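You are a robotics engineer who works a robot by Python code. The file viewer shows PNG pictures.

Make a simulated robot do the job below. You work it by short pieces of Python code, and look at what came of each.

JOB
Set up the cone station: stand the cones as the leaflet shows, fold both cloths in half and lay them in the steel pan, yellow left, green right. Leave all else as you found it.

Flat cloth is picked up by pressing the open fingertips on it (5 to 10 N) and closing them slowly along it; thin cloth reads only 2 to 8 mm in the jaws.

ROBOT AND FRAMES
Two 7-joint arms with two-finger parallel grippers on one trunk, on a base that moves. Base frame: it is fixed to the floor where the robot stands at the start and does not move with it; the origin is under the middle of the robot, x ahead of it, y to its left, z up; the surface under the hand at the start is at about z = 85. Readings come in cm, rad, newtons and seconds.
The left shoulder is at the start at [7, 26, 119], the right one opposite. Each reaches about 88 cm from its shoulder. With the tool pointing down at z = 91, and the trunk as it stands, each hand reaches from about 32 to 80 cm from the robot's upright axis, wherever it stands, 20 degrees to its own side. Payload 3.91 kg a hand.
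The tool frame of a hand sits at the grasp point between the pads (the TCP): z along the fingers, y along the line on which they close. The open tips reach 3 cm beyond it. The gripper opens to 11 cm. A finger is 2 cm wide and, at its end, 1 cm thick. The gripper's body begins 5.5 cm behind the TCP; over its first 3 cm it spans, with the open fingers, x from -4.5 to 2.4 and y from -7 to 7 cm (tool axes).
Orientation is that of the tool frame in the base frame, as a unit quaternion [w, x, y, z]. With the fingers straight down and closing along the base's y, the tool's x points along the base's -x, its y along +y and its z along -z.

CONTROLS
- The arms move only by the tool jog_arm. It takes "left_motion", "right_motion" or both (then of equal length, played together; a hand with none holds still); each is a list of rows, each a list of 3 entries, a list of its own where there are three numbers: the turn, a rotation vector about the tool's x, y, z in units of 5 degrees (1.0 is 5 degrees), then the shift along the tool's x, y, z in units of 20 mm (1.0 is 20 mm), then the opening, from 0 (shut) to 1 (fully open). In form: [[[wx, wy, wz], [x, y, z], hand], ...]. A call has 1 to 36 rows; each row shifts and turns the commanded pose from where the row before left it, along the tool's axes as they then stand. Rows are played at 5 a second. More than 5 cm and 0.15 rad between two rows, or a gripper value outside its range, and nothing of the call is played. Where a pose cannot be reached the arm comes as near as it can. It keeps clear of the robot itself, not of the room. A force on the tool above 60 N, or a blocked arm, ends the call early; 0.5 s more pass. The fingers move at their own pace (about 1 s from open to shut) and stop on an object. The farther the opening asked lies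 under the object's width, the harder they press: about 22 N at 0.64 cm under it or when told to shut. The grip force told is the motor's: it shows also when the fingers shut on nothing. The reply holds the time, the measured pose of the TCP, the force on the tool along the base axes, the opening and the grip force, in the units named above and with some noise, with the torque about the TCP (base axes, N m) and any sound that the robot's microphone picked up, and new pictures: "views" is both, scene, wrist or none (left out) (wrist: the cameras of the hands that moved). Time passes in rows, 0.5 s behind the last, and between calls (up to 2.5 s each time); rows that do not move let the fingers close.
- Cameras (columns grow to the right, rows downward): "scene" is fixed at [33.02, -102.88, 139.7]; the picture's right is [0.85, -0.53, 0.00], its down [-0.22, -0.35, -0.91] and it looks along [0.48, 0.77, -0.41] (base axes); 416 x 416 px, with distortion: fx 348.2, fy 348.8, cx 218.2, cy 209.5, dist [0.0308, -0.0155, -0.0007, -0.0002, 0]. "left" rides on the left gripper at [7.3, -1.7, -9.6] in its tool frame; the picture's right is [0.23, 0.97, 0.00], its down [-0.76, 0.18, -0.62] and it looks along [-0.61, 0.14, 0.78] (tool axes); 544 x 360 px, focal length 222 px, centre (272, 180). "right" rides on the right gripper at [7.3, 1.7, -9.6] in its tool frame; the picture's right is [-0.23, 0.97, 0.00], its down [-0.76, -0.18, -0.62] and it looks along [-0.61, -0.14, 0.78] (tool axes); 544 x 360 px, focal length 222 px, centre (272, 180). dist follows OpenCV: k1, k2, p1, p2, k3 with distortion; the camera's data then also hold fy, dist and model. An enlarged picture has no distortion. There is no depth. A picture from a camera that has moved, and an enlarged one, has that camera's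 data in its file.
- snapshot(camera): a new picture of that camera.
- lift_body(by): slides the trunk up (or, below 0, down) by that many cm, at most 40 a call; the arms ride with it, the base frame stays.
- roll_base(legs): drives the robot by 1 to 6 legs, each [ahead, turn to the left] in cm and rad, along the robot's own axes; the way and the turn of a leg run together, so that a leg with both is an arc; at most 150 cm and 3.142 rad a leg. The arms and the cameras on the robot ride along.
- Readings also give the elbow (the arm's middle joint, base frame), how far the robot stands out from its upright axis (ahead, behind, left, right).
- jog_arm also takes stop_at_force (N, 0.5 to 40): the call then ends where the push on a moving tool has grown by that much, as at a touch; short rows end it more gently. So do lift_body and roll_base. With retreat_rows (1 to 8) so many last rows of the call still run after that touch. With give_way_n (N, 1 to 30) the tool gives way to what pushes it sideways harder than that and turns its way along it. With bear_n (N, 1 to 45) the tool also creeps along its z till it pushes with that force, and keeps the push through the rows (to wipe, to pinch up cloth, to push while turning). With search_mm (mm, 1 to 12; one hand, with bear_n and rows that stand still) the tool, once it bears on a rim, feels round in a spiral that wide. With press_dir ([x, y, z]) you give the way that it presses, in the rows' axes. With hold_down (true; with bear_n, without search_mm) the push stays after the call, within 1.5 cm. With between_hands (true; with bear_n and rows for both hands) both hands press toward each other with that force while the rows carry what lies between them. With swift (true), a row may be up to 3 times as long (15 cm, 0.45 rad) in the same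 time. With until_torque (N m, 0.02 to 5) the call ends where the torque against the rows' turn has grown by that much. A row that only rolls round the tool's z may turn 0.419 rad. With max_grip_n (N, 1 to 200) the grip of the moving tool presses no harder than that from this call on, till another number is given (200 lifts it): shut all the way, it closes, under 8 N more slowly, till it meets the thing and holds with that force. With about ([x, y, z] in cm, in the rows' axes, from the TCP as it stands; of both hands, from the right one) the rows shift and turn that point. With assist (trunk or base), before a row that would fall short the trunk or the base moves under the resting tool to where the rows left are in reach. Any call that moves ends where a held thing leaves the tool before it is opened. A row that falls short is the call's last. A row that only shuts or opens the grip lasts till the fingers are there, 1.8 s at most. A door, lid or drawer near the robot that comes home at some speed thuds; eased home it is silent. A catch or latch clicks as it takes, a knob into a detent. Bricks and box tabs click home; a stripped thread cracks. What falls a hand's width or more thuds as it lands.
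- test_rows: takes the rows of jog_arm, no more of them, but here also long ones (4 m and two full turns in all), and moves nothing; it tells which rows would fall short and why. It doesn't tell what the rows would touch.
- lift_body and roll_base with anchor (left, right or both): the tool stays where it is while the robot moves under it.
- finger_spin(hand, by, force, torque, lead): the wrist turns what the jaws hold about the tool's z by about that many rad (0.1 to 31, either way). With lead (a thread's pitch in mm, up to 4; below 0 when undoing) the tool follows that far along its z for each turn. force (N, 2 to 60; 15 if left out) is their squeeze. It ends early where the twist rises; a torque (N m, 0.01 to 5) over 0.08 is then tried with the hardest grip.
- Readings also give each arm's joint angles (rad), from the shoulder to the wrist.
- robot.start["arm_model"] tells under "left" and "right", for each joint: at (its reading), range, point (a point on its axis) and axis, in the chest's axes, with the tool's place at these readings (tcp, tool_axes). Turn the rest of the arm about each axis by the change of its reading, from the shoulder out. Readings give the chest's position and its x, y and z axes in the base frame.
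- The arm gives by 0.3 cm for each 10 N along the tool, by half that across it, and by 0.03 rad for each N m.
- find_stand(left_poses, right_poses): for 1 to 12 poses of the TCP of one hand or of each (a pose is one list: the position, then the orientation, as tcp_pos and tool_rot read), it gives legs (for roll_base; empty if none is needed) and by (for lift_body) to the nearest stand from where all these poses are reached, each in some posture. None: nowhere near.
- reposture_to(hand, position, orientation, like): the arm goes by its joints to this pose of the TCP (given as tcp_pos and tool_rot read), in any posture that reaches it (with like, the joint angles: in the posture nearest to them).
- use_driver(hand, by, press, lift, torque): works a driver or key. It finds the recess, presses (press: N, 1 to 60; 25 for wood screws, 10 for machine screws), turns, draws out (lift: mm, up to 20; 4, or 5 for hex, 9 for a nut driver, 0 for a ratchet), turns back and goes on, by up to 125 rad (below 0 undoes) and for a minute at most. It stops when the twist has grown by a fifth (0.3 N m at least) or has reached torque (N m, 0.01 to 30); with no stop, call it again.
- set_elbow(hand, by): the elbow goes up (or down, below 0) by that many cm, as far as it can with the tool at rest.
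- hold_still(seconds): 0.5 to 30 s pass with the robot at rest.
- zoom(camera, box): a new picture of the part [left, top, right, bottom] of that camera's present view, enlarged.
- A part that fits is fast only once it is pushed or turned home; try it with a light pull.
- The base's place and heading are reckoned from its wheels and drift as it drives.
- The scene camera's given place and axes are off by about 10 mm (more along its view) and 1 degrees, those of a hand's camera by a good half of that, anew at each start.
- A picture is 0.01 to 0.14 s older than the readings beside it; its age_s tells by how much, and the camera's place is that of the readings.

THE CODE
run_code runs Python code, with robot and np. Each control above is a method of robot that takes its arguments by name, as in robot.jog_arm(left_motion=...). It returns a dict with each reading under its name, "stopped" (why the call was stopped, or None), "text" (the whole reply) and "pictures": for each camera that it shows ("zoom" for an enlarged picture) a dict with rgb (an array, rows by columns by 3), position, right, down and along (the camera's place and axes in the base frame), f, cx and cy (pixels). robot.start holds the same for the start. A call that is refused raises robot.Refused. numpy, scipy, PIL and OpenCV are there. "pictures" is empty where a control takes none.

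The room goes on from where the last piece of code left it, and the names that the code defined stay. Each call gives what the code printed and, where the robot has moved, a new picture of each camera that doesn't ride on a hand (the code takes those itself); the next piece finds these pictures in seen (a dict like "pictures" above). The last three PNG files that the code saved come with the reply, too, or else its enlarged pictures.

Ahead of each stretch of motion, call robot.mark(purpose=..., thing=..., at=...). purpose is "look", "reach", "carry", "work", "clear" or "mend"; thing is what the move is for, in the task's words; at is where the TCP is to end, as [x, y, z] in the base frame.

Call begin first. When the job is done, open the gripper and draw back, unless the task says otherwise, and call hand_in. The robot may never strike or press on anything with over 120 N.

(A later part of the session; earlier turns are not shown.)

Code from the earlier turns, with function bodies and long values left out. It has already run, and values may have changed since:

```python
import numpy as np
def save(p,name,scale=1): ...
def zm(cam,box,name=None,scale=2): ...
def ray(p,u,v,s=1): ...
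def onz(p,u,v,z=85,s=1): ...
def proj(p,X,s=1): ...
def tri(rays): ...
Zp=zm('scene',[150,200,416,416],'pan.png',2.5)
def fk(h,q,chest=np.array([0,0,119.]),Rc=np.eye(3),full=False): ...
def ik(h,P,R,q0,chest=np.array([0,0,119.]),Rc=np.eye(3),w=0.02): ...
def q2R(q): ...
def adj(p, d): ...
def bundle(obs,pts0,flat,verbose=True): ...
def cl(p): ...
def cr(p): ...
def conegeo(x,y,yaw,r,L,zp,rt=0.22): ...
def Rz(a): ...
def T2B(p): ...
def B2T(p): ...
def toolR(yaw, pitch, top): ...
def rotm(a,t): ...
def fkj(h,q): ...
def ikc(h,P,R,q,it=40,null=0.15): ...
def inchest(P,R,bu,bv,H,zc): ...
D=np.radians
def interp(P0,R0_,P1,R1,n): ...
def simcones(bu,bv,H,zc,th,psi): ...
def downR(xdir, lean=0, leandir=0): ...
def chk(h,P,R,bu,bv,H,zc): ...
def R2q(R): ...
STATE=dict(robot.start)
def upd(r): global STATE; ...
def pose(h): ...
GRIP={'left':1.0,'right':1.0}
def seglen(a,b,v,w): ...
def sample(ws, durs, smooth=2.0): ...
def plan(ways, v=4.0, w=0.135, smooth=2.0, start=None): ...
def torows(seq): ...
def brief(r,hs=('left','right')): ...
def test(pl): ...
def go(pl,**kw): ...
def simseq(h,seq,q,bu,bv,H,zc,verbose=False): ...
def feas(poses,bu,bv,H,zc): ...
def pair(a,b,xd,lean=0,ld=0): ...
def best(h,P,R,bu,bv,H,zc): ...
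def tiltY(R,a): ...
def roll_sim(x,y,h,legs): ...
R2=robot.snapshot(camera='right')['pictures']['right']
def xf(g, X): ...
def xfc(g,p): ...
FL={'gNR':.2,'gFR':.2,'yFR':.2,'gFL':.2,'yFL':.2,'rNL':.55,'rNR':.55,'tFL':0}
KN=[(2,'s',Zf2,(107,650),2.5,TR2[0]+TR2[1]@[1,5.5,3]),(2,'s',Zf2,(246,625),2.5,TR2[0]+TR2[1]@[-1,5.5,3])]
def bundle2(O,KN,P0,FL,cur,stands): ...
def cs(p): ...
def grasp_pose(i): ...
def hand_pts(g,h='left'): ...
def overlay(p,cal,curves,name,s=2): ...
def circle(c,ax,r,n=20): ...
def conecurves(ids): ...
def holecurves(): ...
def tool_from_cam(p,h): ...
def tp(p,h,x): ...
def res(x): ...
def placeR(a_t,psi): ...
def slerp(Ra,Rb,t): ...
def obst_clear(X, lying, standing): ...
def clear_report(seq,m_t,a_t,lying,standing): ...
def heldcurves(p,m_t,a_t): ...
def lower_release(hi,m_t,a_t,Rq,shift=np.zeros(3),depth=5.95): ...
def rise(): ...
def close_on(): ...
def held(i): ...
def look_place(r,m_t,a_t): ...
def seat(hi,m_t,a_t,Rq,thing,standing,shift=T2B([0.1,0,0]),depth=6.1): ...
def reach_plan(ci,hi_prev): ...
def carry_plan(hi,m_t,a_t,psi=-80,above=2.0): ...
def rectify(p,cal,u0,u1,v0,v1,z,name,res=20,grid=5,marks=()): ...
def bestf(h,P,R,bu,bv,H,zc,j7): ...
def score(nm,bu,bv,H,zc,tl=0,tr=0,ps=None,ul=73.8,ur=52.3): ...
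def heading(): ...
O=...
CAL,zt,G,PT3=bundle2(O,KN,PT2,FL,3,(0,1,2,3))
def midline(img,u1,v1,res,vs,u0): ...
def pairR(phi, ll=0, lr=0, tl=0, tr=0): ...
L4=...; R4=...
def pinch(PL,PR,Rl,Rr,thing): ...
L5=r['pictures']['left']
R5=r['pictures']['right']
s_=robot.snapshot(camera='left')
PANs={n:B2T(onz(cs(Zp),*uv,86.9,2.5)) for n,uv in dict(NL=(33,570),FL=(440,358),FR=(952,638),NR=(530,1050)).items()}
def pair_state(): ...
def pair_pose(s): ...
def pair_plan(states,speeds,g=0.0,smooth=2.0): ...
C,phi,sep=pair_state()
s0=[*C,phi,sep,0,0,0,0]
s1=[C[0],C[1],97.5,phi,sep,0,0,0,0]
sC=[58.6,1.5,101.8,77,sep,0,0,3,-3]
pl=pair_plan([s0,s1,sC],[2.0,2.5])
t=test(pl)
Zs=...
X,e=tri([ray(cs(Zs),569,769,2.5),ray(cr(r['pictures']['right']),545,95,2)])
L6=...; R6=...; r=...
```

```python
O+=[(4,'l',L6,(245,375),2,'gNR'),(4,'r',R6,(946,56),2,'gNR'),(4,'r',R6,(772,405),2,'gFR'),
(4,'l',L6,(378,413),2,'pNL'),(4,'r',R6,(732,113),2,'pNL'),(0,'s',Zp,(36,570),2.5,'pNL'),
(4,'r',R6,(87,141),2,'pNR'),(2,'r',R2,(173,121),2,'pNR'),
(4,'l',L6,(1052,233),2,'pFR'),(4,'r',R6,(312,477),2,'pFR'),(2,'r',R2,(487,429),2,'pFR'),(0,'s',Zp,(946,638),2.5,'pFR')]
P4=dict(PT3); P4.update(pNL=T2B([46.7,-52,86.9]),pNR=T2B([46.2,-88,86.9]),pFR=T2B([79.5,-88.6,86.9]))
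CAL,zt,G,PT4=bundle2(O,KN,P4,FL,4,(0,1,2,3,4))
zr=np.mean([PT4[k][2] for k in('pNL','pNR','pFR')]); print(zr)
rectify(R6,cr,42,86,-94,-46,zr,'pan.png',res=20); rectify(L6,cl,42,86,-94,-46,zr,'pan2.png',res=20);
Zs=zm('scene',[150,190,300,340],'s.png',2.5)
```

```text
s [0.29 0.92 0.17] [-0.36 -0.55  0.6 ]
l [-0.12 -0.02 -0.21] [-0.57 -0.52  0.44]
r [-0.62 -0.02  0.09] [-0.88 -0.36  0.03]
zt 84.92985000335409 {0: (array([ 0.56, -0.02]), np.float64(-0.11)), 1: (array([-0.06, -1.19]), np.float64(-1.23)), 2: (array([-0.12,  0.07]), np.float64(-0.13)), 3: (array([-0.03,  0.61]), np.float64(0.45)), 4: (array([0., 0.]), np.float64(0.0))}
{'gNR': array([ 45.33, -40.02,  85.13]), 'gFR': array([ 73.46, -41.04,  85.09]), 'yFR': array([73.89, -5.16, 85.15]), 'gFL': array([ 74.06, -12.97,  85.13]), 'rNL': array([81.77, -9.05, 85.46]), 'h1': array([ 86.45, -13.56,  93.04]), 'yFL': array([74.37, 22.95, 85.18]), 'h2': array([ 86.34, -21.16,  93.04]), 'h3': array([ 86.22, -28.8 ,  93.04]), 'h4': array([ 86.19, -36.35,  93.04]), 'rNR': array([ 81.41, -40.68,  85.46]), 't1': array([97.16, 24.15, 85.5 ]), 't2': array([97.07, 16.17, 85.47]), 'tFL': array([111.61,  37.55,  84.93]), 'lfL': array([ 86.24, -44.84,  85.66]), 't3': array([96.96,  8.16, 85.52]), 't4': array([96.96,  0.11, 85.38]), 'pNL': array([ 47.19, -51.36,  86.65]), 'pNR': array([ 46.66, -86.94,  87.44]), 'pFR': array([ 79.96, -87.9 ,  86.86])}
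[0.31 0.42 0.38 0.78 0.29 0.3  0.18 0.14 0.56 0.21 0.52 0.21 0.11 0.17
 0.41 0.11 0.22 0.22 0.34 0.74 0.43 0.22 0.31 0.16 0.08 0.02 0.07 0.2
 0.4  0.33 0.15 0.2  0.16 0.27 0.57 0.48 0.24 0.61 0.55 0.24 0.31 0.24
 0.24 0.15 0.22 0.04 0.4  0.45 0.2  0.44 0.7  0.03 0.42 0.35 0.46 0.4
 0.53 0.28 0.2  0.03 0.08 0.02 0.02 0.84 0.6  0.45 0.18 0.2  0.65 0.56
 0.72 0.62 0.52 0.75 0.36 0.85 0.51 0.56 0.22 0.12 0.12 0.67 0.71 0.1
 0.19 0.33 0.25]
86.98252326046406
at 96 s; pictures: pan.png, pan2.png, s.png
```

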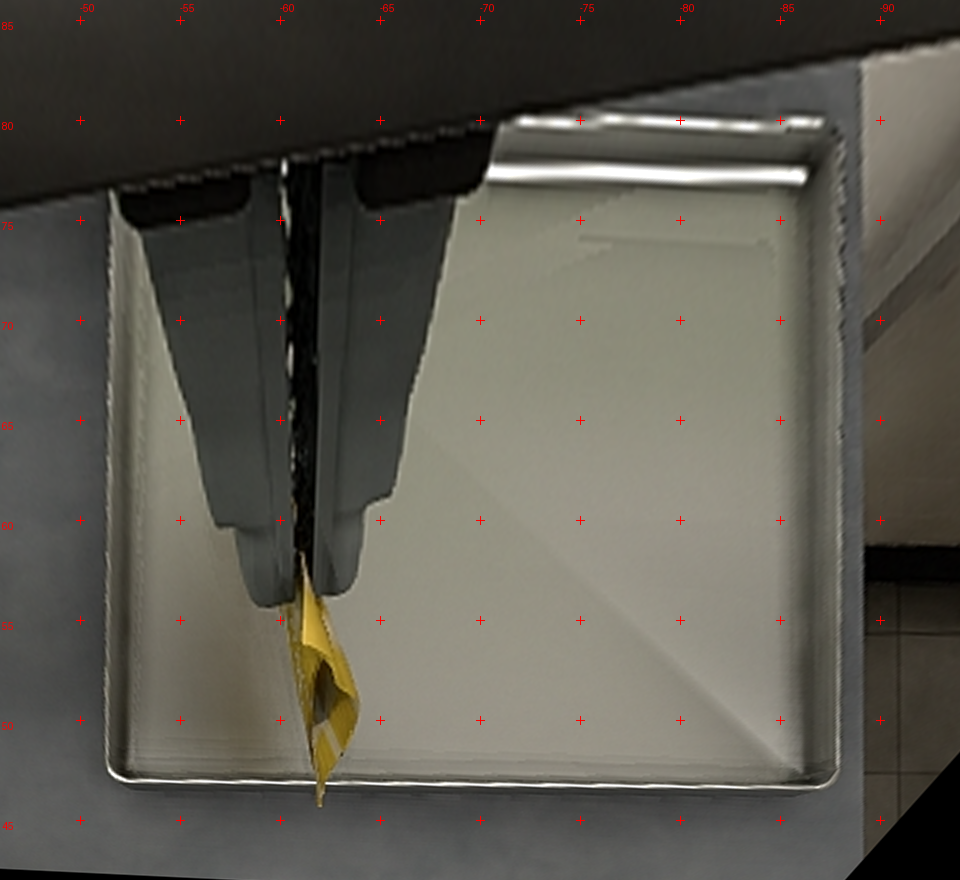

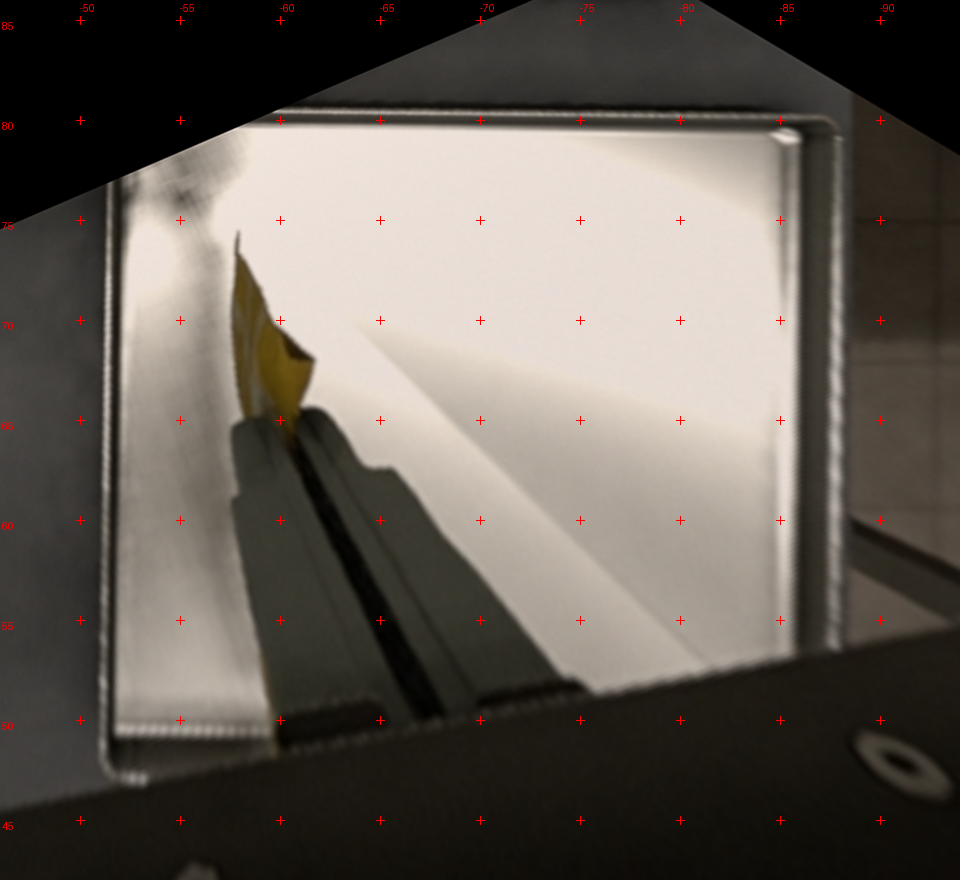

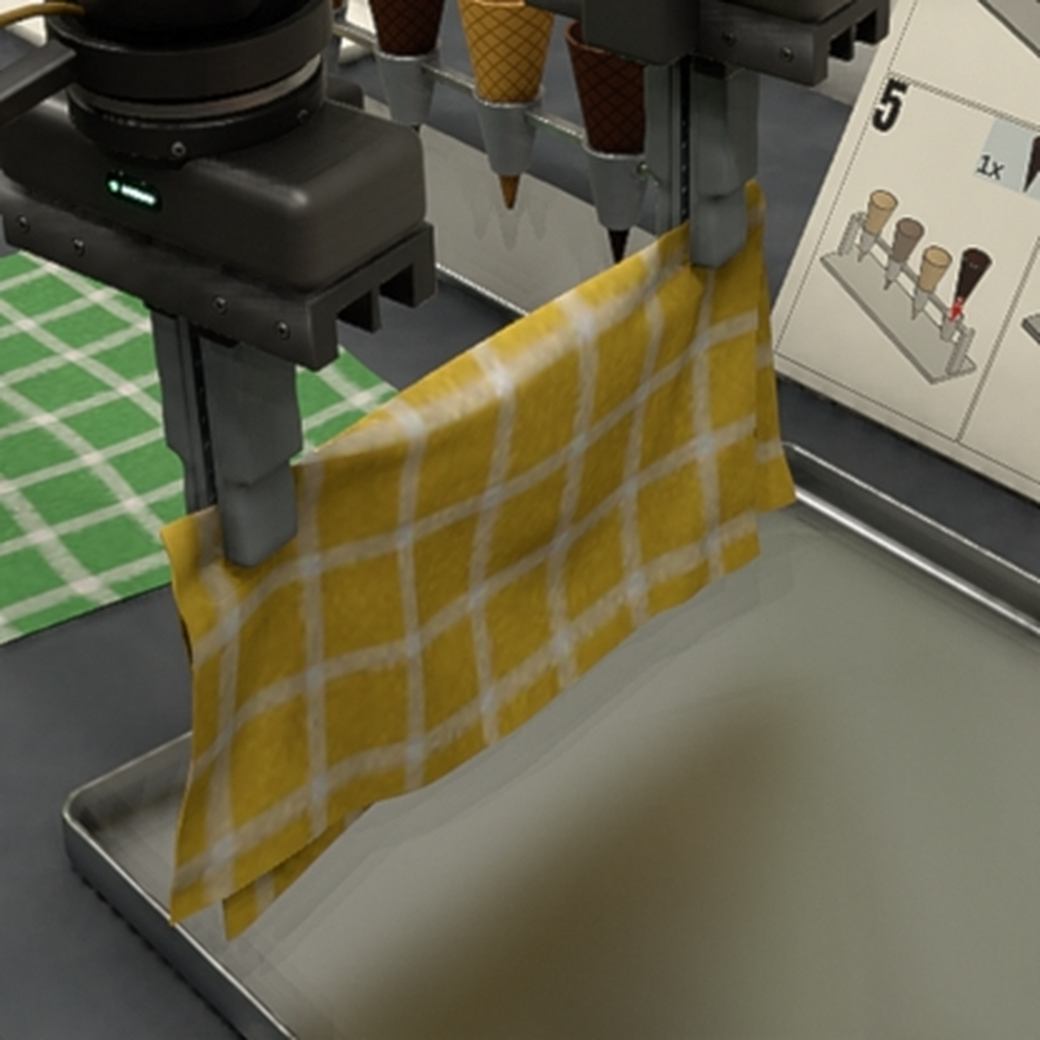

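```python
C,phi,sep=pair_state(); sep=21.9; U=63.3; PH=-0.4
s0=[*C,phi,sep,0,0,3,-3]
S=[s0,[U-.5,-69,100.8,1,sep,14,2,6,-6],[U,-72,99.3,PH,sep,18,4,7,-7],[U,-70.5,97.4,PH,sep,19,6,7,-7],[U,-66,94.6,PH,sep,20,9,7,-7],[U,-60,89.6,PH,sep,21,13,6,-7],[U,-57,87.0,PH,sep,21,14,5,-7],[U,-55.2,86.5,PH,sep,21,14,5,-7]]
pl=pair_plan(S,[2.6,1.5,1.3,1.6,1.6,1.4,1.0])
t=test(pl)
for h in pl: print(h,(hand_pts(0.2,h)@pl[h][-1][1].T+pl[h][-1][0])[:,2].min())
```

```text
24 rows: every row is in reach
left 85.66606041046883
right 85.87371471617062
at 96 s; pictures: scene
```

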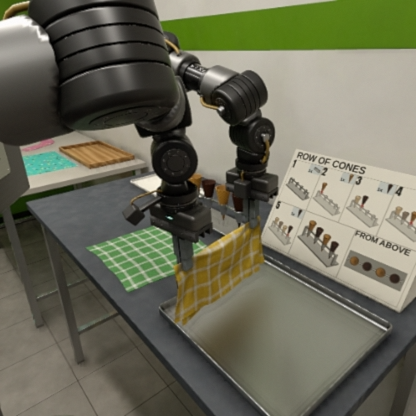

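```python
robot.mark(purpose='carry',thing='yellow cloth',at=pl['left'][-1][0].tolist())
r=go(pl,views='wrist')
save(r['pictures']['left'],'l.png',2); save(r['pictures']['right'],'r.png',2)
Zs=zm('scene',[150,230,330,380],'s.png',2.5)
```

```text
left miss [ 0.11 -0.08  0.11] 0.31
  right miss [ 0.14 -0.05  0.12] 0.29
t 102.2 stopped None
  left T [ 74.09 -54.3   89.4 ] F [-0.6, -0.2, 0.6] gap 0.2 grip 21.8 q [1.527, 0.365, -2.093, 1.335, -0.681, -0.033, 0.075]
  right T [ 52.12 -54.47  89.51] F [-0.2, -0.1, 0.0] gap 0.22 grip 20.5 q [1.546, -0.248, -2.073, 1.513, -1.244, -0.204, 2.721]
  left joints allow a turn about the tool's z of: [3.316, -3.665] | right joints allow a turn about the tool's z of: [0.349, -5.934] | robot x, y, heading: [16.59, -26.59, -0.474] | chest position: [16.78, -27.05, 128.91]
at 102 s; pictures: scene, l.png, r.png, s.png
```

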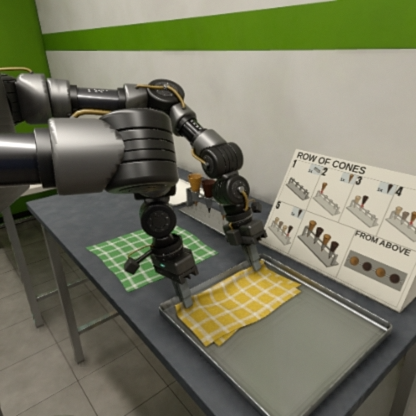

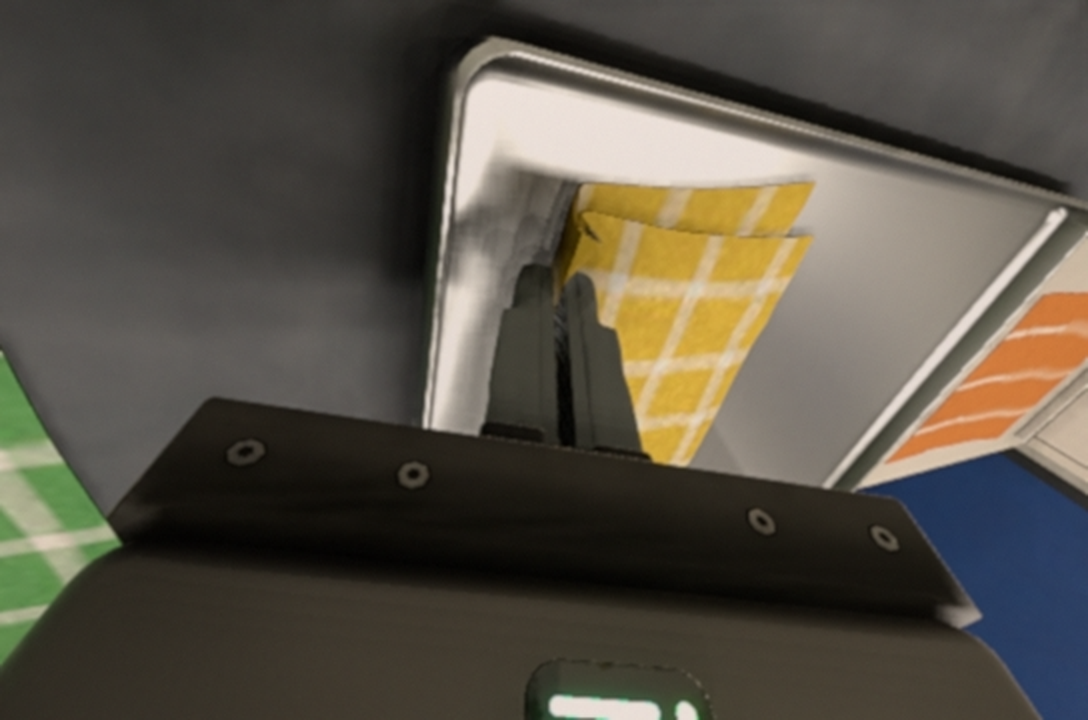

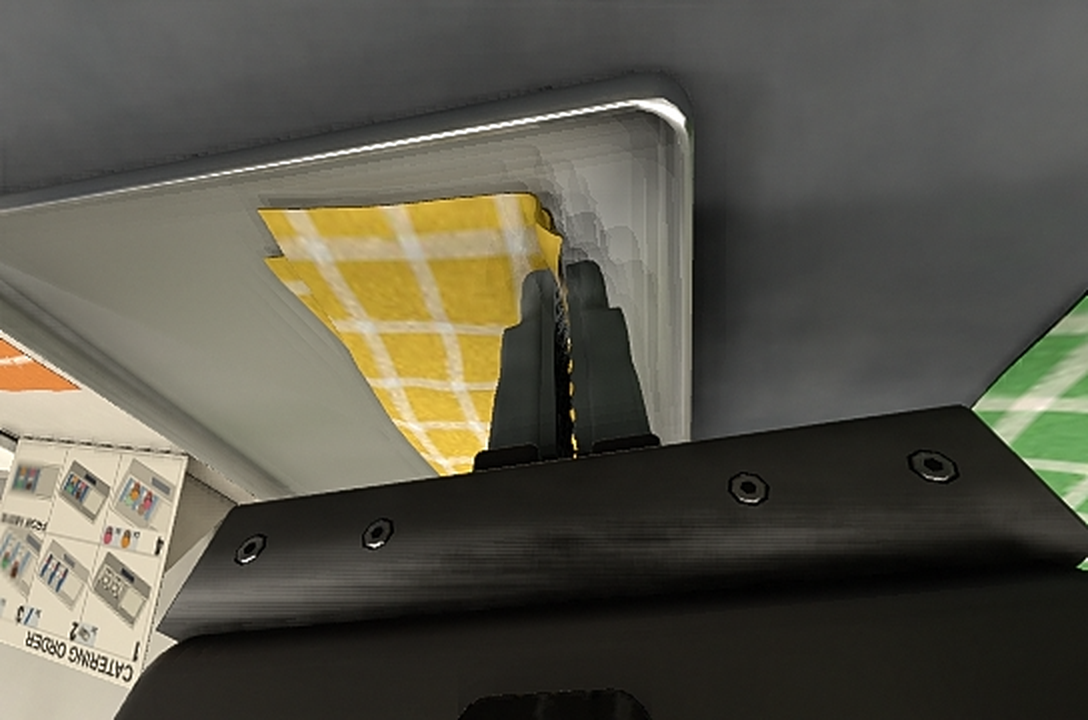

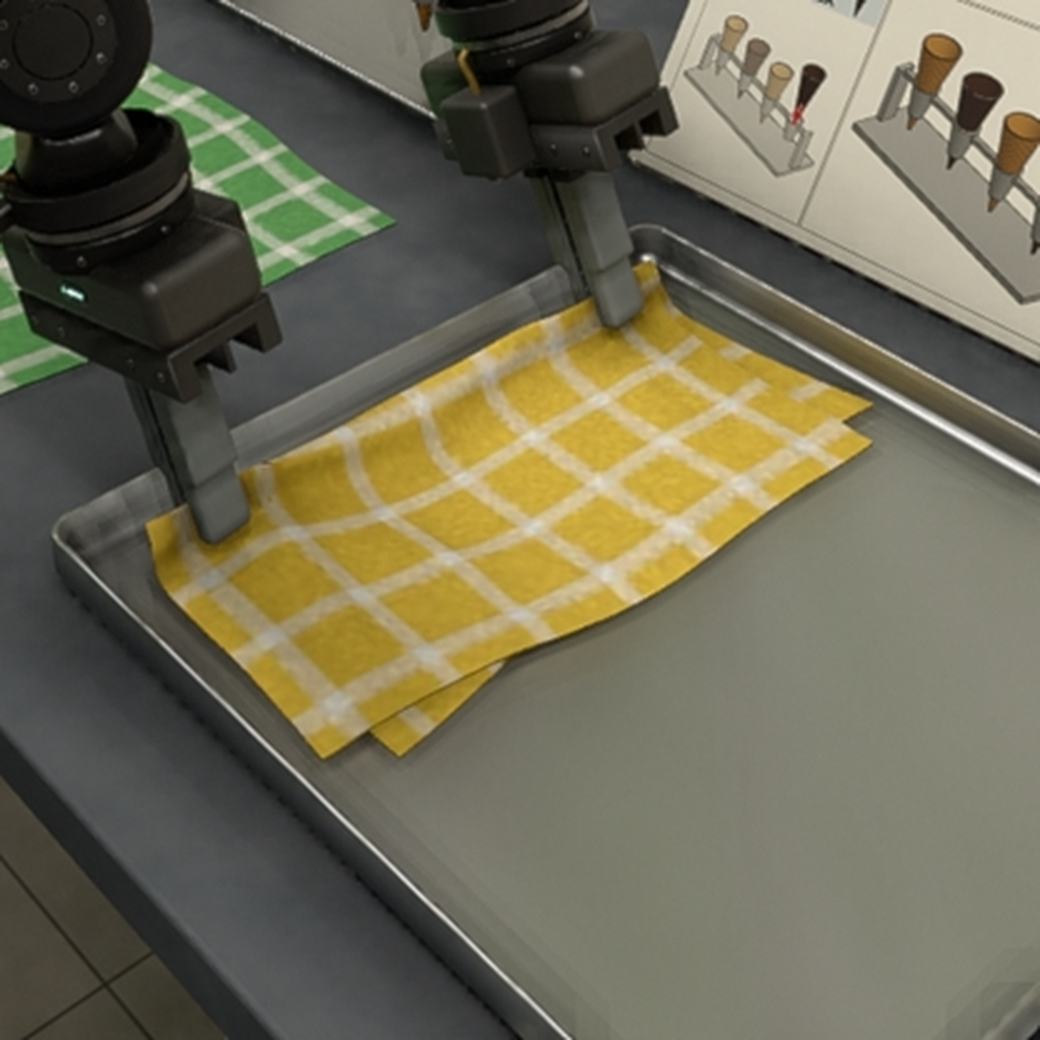

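```python
for n,uv in dict(topN=(323,758),botN=(400,756),topF=(872,441),botF=(875,405)).items(): print(n,B2T(onz(cs(Zs),*uv,85.4,2.5)))
Lx=r['pictures']['left'];Rx=r['pictures']['right']
print([B2T(onz(cl(Lx),*uv,85.4,2)) for uv in((813,237),(816,181))],[B2T(onz(cr(Rx),*uv,85.4,2)) for uv in((258,209),(265,259))])
rectify(Zs,cs,42,86,-94,-46,85.4,'pan.png',res=20);
```

```text
topN [ 48.71 -65.96  85.4 ]
botN [ 50.75 -67.64  85.4 ]
topF [ 76.69 -67.8   85.4 ]
botF [ 78.78 -66.38  85.4 ]
[array([ 76.73, -68.23,  85.4 ]), array([ 78.93, -66.61,  85.4 ])] [array([ 48.89, -66.22,  85.4 ]), array([ 50.95, -67.73,  85.4 ])]
at 102 s; pictures: pan.png
```

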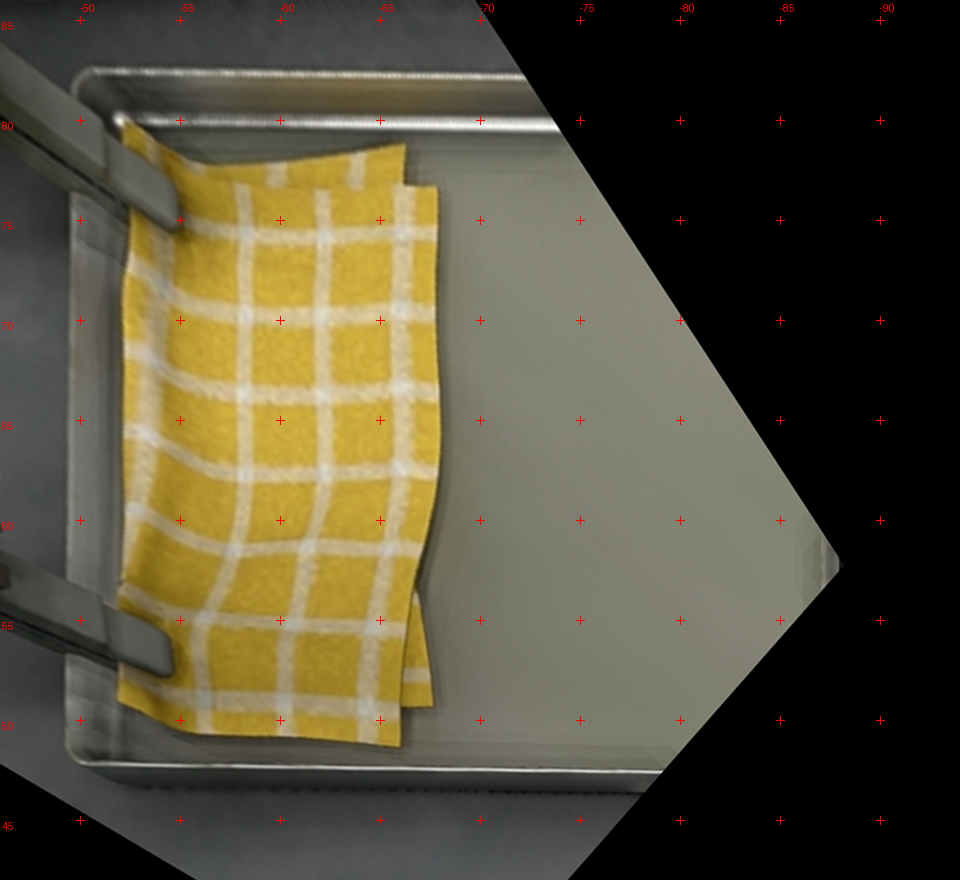

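```python
def release_plan(target=None,g1=0.2,g2=0.40):
    W={}
    for h in('left','right'):
        P,R=pose(h); W[h]=[(P-R[:,2]*2.5+T2B([0,0.3,0]),R,g1+.04,1.2),(P-R[:,2]*4+[0,0,2.5],R,g2,2.5)]
        if target: W[h].append((*target[h],g2,3.5))
    st={h:(*pose(h),g1) for h in W}
    pl=plan(W,start=st)
    for h in pl: pl[h]=[(*pose(h),0.0)]+pl[h]
    return pl
bx=B2T([*STATE['chest position'][:2],0]); print(bx,heading())
HG=0.0; dH=D(HG-heading())
GL=np.array([60.25,-16.1,0]);GR=np.array([59.5,-37.9,0])
def preturn(Pt): return T2B(Rz(-dH)@(Pt-bx)+bx)
Rl,Rr=pairR(88)
tg={'left':(preturn(GL)+[0,0,97],Rz(-dH)@Rl),'right':(preturn(GR)+[0,0,97],Rz(-dH)@Rr)}
pl=release_plan(tg); t=test(pl)
for h in pl: print(h,[round(float((hand_pts(g,h)@R.T+P)[:,2].min()),1) for P,R,g in pl[h]])
```

```text
[ 12.5  -29.28   0.  ] -35.85819948920102
14 rows: every row is in reach
left [86.2, 85.8, 86.0, 86.8, 87.9, 89.7, 91.3, 92.0, 92.3, 92.6, 93.0, 93.3, 93.6, 93.9, 94.0]
right [86.3, 86.0, 86.3, 87.1, 88.3, 90.1, 91.7, 92.4, 92.6, 92.9, 93.2, 93.4, 93.7, 93.9, 94.0]
at 102 s; pictures: scene
```

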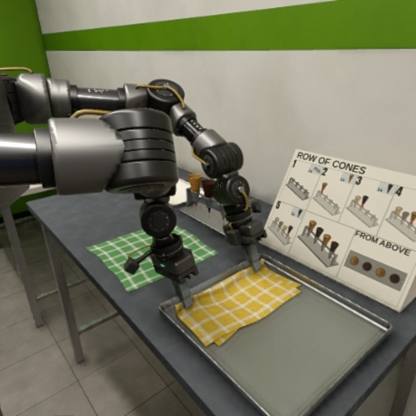

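```python
robot.mark(purpose='clear',thing='yellow cloth',at=pl['left'][-1][0].tolist())
r=go(pl,views='wrist')
Zs=zm('scene',[150,230,330,380],'s.png',2.5)
save(r['pictures']['left'],'l.png',2)
rectify(Zs,cs,42,86,-94,-46,85.4,'pan.png',res=20);
```

```text
left miss [-0.11  0.   -0.22] 0.35
  right miss [-0.15  0.07  0.  ] 0.48
t 106.1 stopped None
  left T [ 58.81 -46.55  96.78] F [0.0, 0.7, 0.2] gap 4.43 grip 0.1 q [1.66, 0.323, -1.908, 1.862, -1.246, -0.005, 1.491]
  right T [ 45.41 -63.71  97.  ] F [0.3, -0.9, -0.1] gap 4.44 grip 0.0 q [1.756, 0.164, -2.051, 1.848, -1.087, 0.051, 1.688]
  left joints allow a turn about the tool's z of: [4.538, -1.571] | right joints allow a turn about the tool's z of: [1.396, -4.887] | robot x, y, heading: [16.59, -26.59, -0.474] | chest position: [16.7, -27.06, 128.7]
at 106 s; pictures: scene, s.png, l.png, pan.png
```

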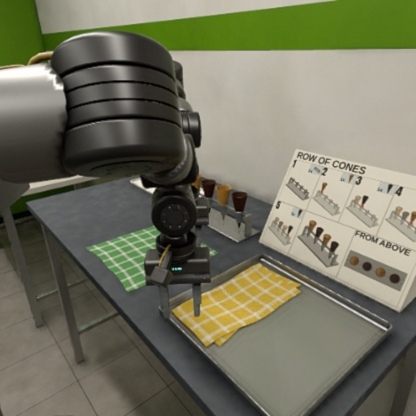

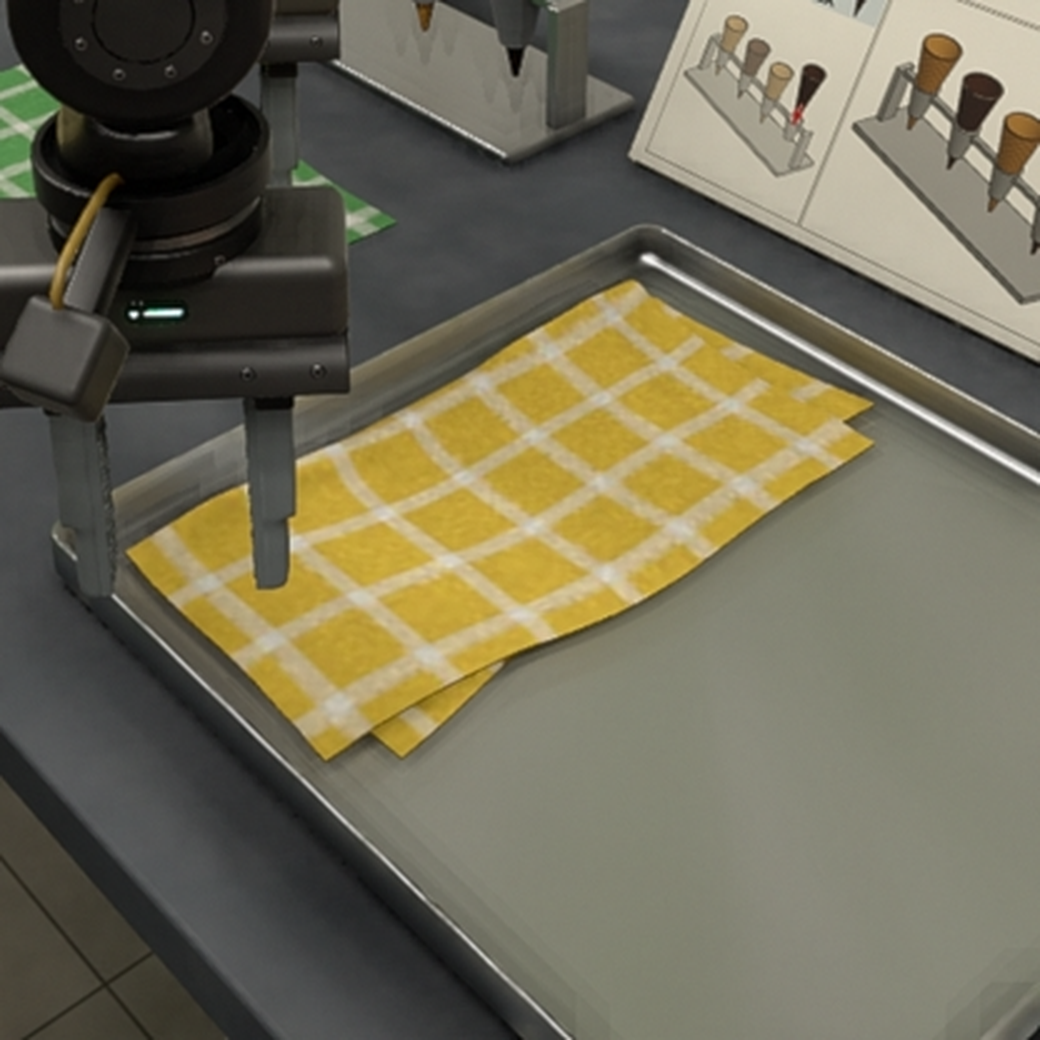

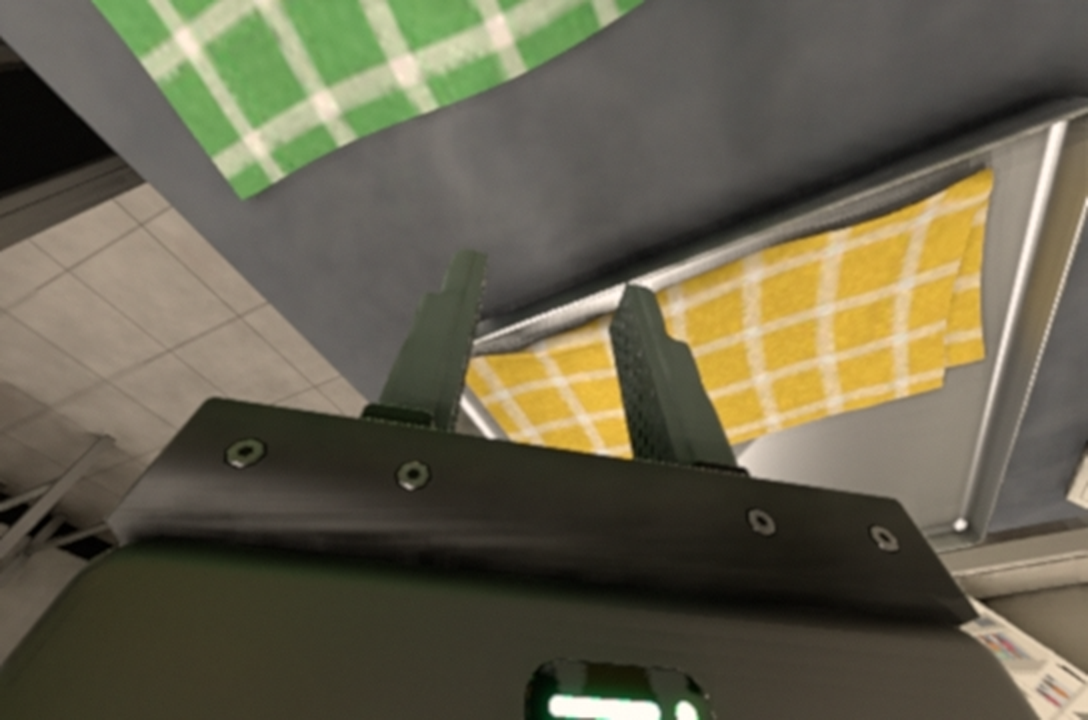

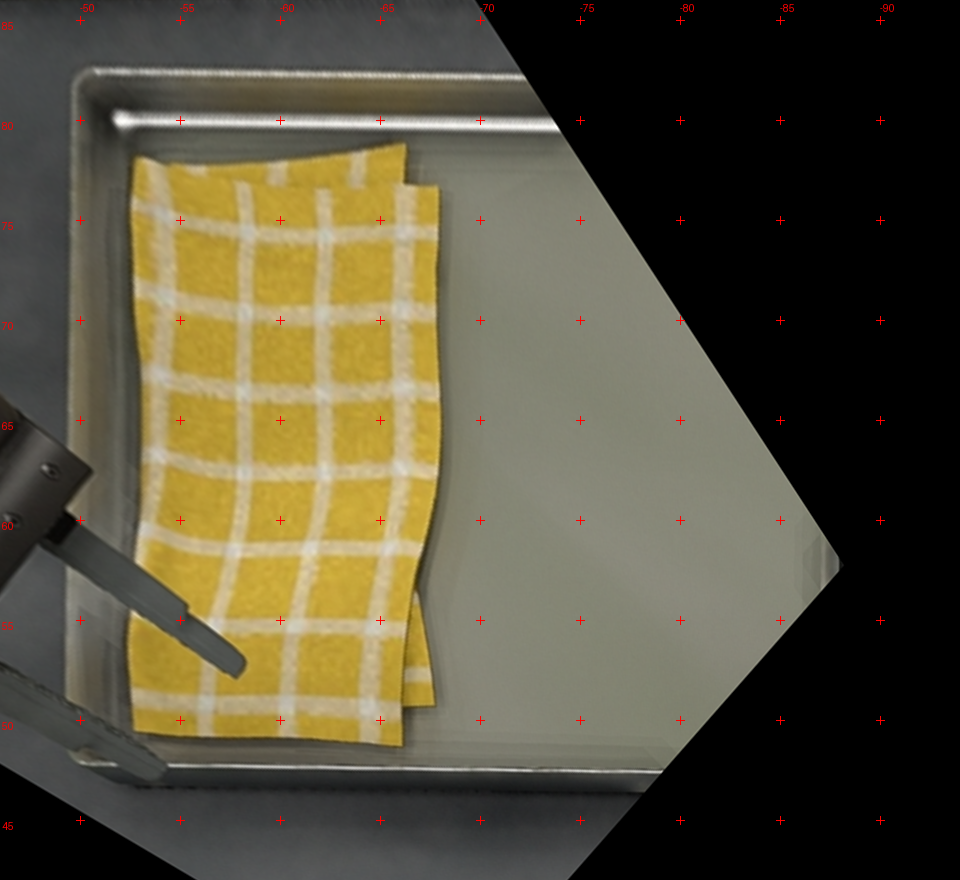

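```python
robot.mark(purpose='reach',thing='green cloth',at=(T2B(GL)+[0,0,88.2]).tolist())
r=upd(robot.roll_base(legs=[[0,float(dH)]])); brief(r); print(heading())
L7=robot.snapshot(camera='left')['pictures']['left']; R7=robot.snapshot(camera='right')['pictures']['right']
a=rectify(L7,cl,40,80,-46,-8,zt+.2,'tl.png',res=24); b=rectify(R7,cr,40,80,-46,-8,zt+.2,'tr.png',res=24)
print(midline(a,80,-8,24,(-14.5,-16,-17),40),midline(b,80,-8,24,(-37,-38,-39.5),40))
```

```text
t 108.3 stopped None
  left T [ 60.4  -16.98  96.9 ] F [0.2, -0.9, -0.7] gap 4.43 grip 0.1 q [1.66, 0.321, -1.908, 1.864, -1.248, -0.007, 1.491]
  right T [ 59.16 -38.73  96.84] F [0.3, 0.1, -0.2] gap 4.44 grip 0.0 q [1.756, 0.162, -2.051, 1.847, -1.089, 0.051, 1.689]
  robot x, y, heading: [16.53, -26.8, 0.133] | chest position: [16.71, -27.14, 128.78]
-1.0796613247600502
{-14.5: (np.float64(46.12), np.float64(74.04), np.float64(60.08)), -16: (np.float64(46.38), np.float64(73.88), np.float64(60.12)), -17: (np.float64(46.54), np.float64(73.92), np.float64(60.23))} {-37: (np.float64(45.75), np.float64(73.25), np.float64(59.5)), -38: (np.float64(45.58), np.float64(73.25), np.float64(59.42)), -39.5: (np.float64(45.33), np.float64(73.17), np.float64(59.25))}
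at 108 s; pictures: scene, tl.png, tr.png
```

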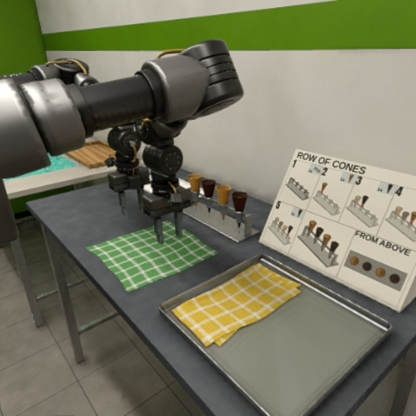

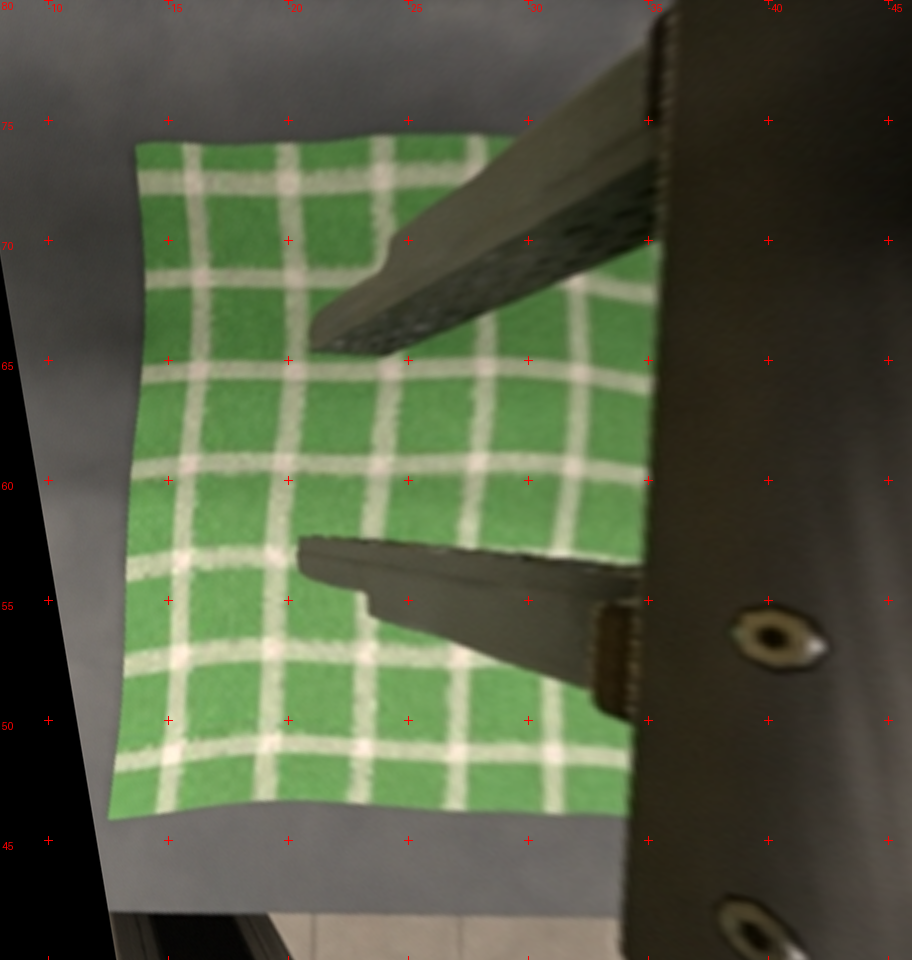

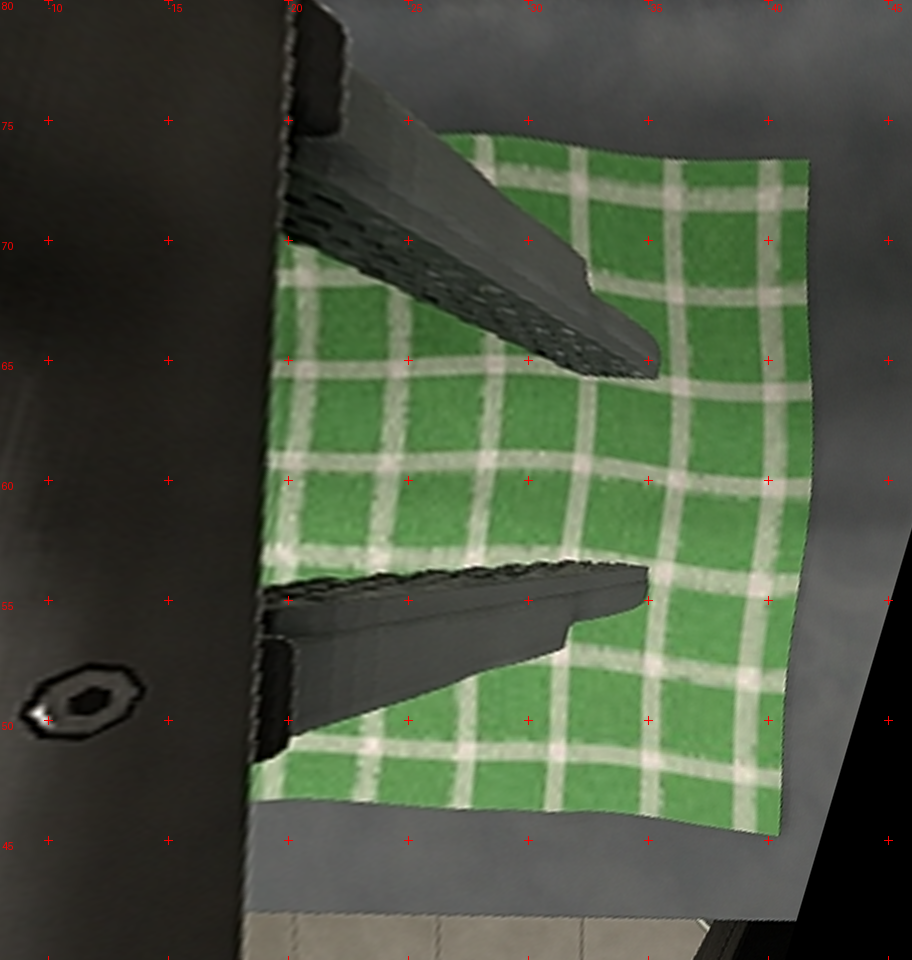

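```python
for n,p,h in (('L4',L4,'left'),('R4',R4,'right'),('L5',L5,'left'),('R5',R5,'right'),('L7',L7,'left'),('R7',R7,'right')):
    P,R=tool_from_cam(p,h); print(n,B2T(P),'y axis rise (deg)',round(np.degrees(R[2,1]),2),'x axis rise',round(np.degrees(R[2,0]),2))
print(STATE['left_tool_rot'],q2R(STATE['left_tool_rot'])[2],q2R(STATE['right_tool_rot'])[2])
rectify(L5,cl,44,78,8,28,zt+.2,'tl.png',res=28); rectify(R5,cr,44,78,-10,10,zt+.2,'tr.png',res=28);
```

```text
L4 [60.58 19.14 92.24] y axis rise (deg) 0.05 x axis rise 0.06
R4 [59.9  -2.73 92.25] y axis rise (deg) -0.23 x axis rise 0.12
L5 [60.71 19.21 88.23] y axis rise (deg) 0.29 x axis rise 0.08
R5 [60.17 -2.83 88.07] y axis rise (deg) -0.08 x axis rise -0.32
L7 [ 60.46 -17.13  96.97] y axis rise (deg) 0.01 x axis rise -0.1
R7 [ 59.23 -38.82  97.01] y axis rise (deg) -0.38 x axis rise -0.24
[0.001, 0.672, 0.741, 0.0] [-0.  0. -1.] [-0.01 -0.01 -1.  ]
at 108 s; pictures: tl.png, tr.png
```

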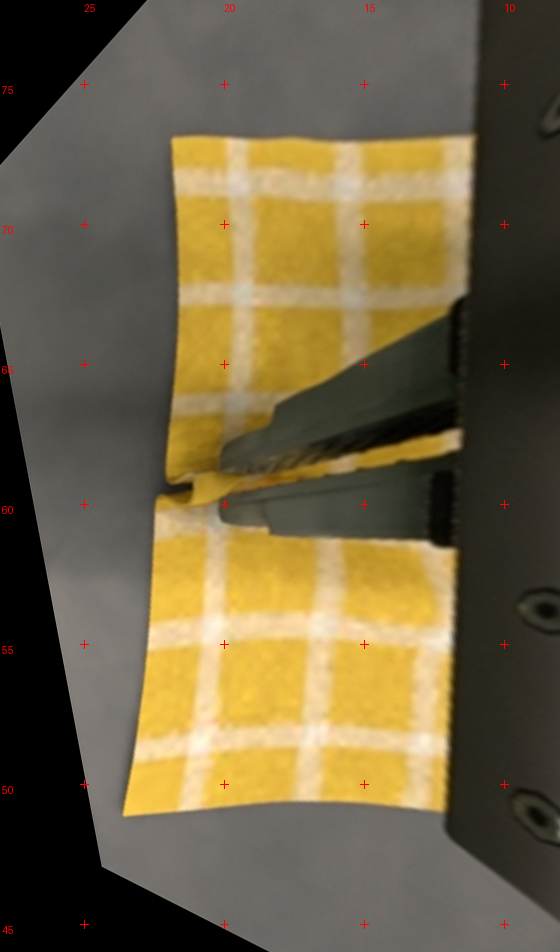

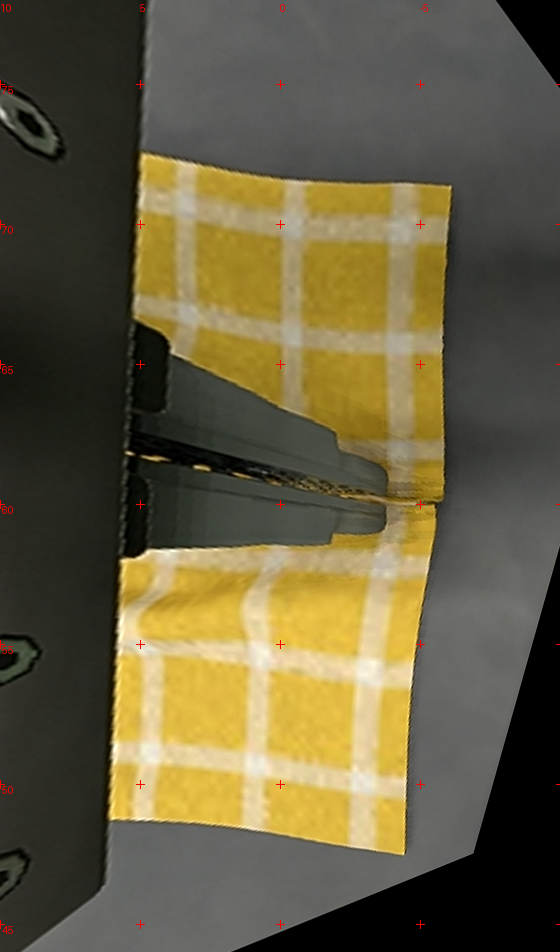

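```python
OPEN=0.40
PL=T2B([60.4,-16.7,0]);PR=T2B([59.25,-38.6,0]); Rl,Rr=pairR(87.7)
robot.mark(purpose='reach',thing='green cloth',at=(PL+[0,0,88.1]).tolist())
r=go(plan({'left':[(PL+[0,0,91],Rl,OPEN,2.5),(PL+[0,0,88.5],Rl,OPEN,1.2)],'right':[(PR+[0,0,91],Rr,OPEN,2.5),(PR+[0,0,88.5],Rr,OPEN,1.2)]},smooth=1.5))
rows=[[[0,0,0],[0,0,0],OPEN]]*6+[[[0,0,0],[0,0,0],float(g)] for g in np.linspace(OPEN,0,8)[1:]]+[[[0,0,0],[0,0,0],0.0]]
r=upd(robot.jog_arm(left_motion=rows,right_motion=rows,bear_n=8,views='wrist',max_grip_n=200)); GRIP.update(left=0.0,right=0.0); brief(r)
L8=r['pictures']['left'];R8=r['pictures']['right']
rectify(L8,cl,44,78,-28,-8,zt+.2,'tl.png',res=28); rectify(R8,cr,44,78,-46,-26,zt+.2,'tr.png',res=28)
Zs=zm('scene',[80,190,220,300],'s.png',2.5)
```

```text
left miss [ 0.01  0.1  -0.05] 0.18
  right miss [0.04 0.07 0.17] 0.43
t 110.7 stopped None
  left T [ 60.42 -16.6   88.45] F [-0.2, 0.2, -0.8] gap 4.43 grip 0.1 q [1.494, 0.304, -1.969, 1.733, -1.162, -0.138, 1.393]
  right T [ 59.3  -38.53  88.67] F [0.3, 0.6, 0.3] gap 4.44 grip 0.0 q [1.583, 0.124, -2.119, 1.703, -1.031, -0.054, 1.583]
  left joints allow a turn about the tool's z of: [4.538, -1.571] | right joints allow a turn about the tool's z of: [1.571, -4.712] | robot x, y, heading: [16.53, -26.8, 0.131] | chest position: [16.68, -26.96, 128.69]
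t 115.3 stopped None
  left T [ 60.31 -16.76  88.08] F [-2.1, -0.2, 9.9] gap 0.26 grip 22.6 q [1.482, 0.302, -1.969, 1.723, -1.159, -0.147, 1.384]
  right T [ 59.11 -38.45  88.18] F [-2.0, -0.1, 6.2] gap 0.27 grip 21.6 q [1.567, 0.127, -2.121, 1.695, -1.021, -0.068, 1.566]
  left joints allow a turn about the tool's z of: [4.538, -1.571] | right joints allow a turn about the tool's z of: [1.571, -4.712] | robot x, y, heading: [16.52, -26.8, 0.131] | chest position: [16.44, -27.12, 128.71]
at 115 s; pictures: scene, tl.png, tr.png, s.png
```

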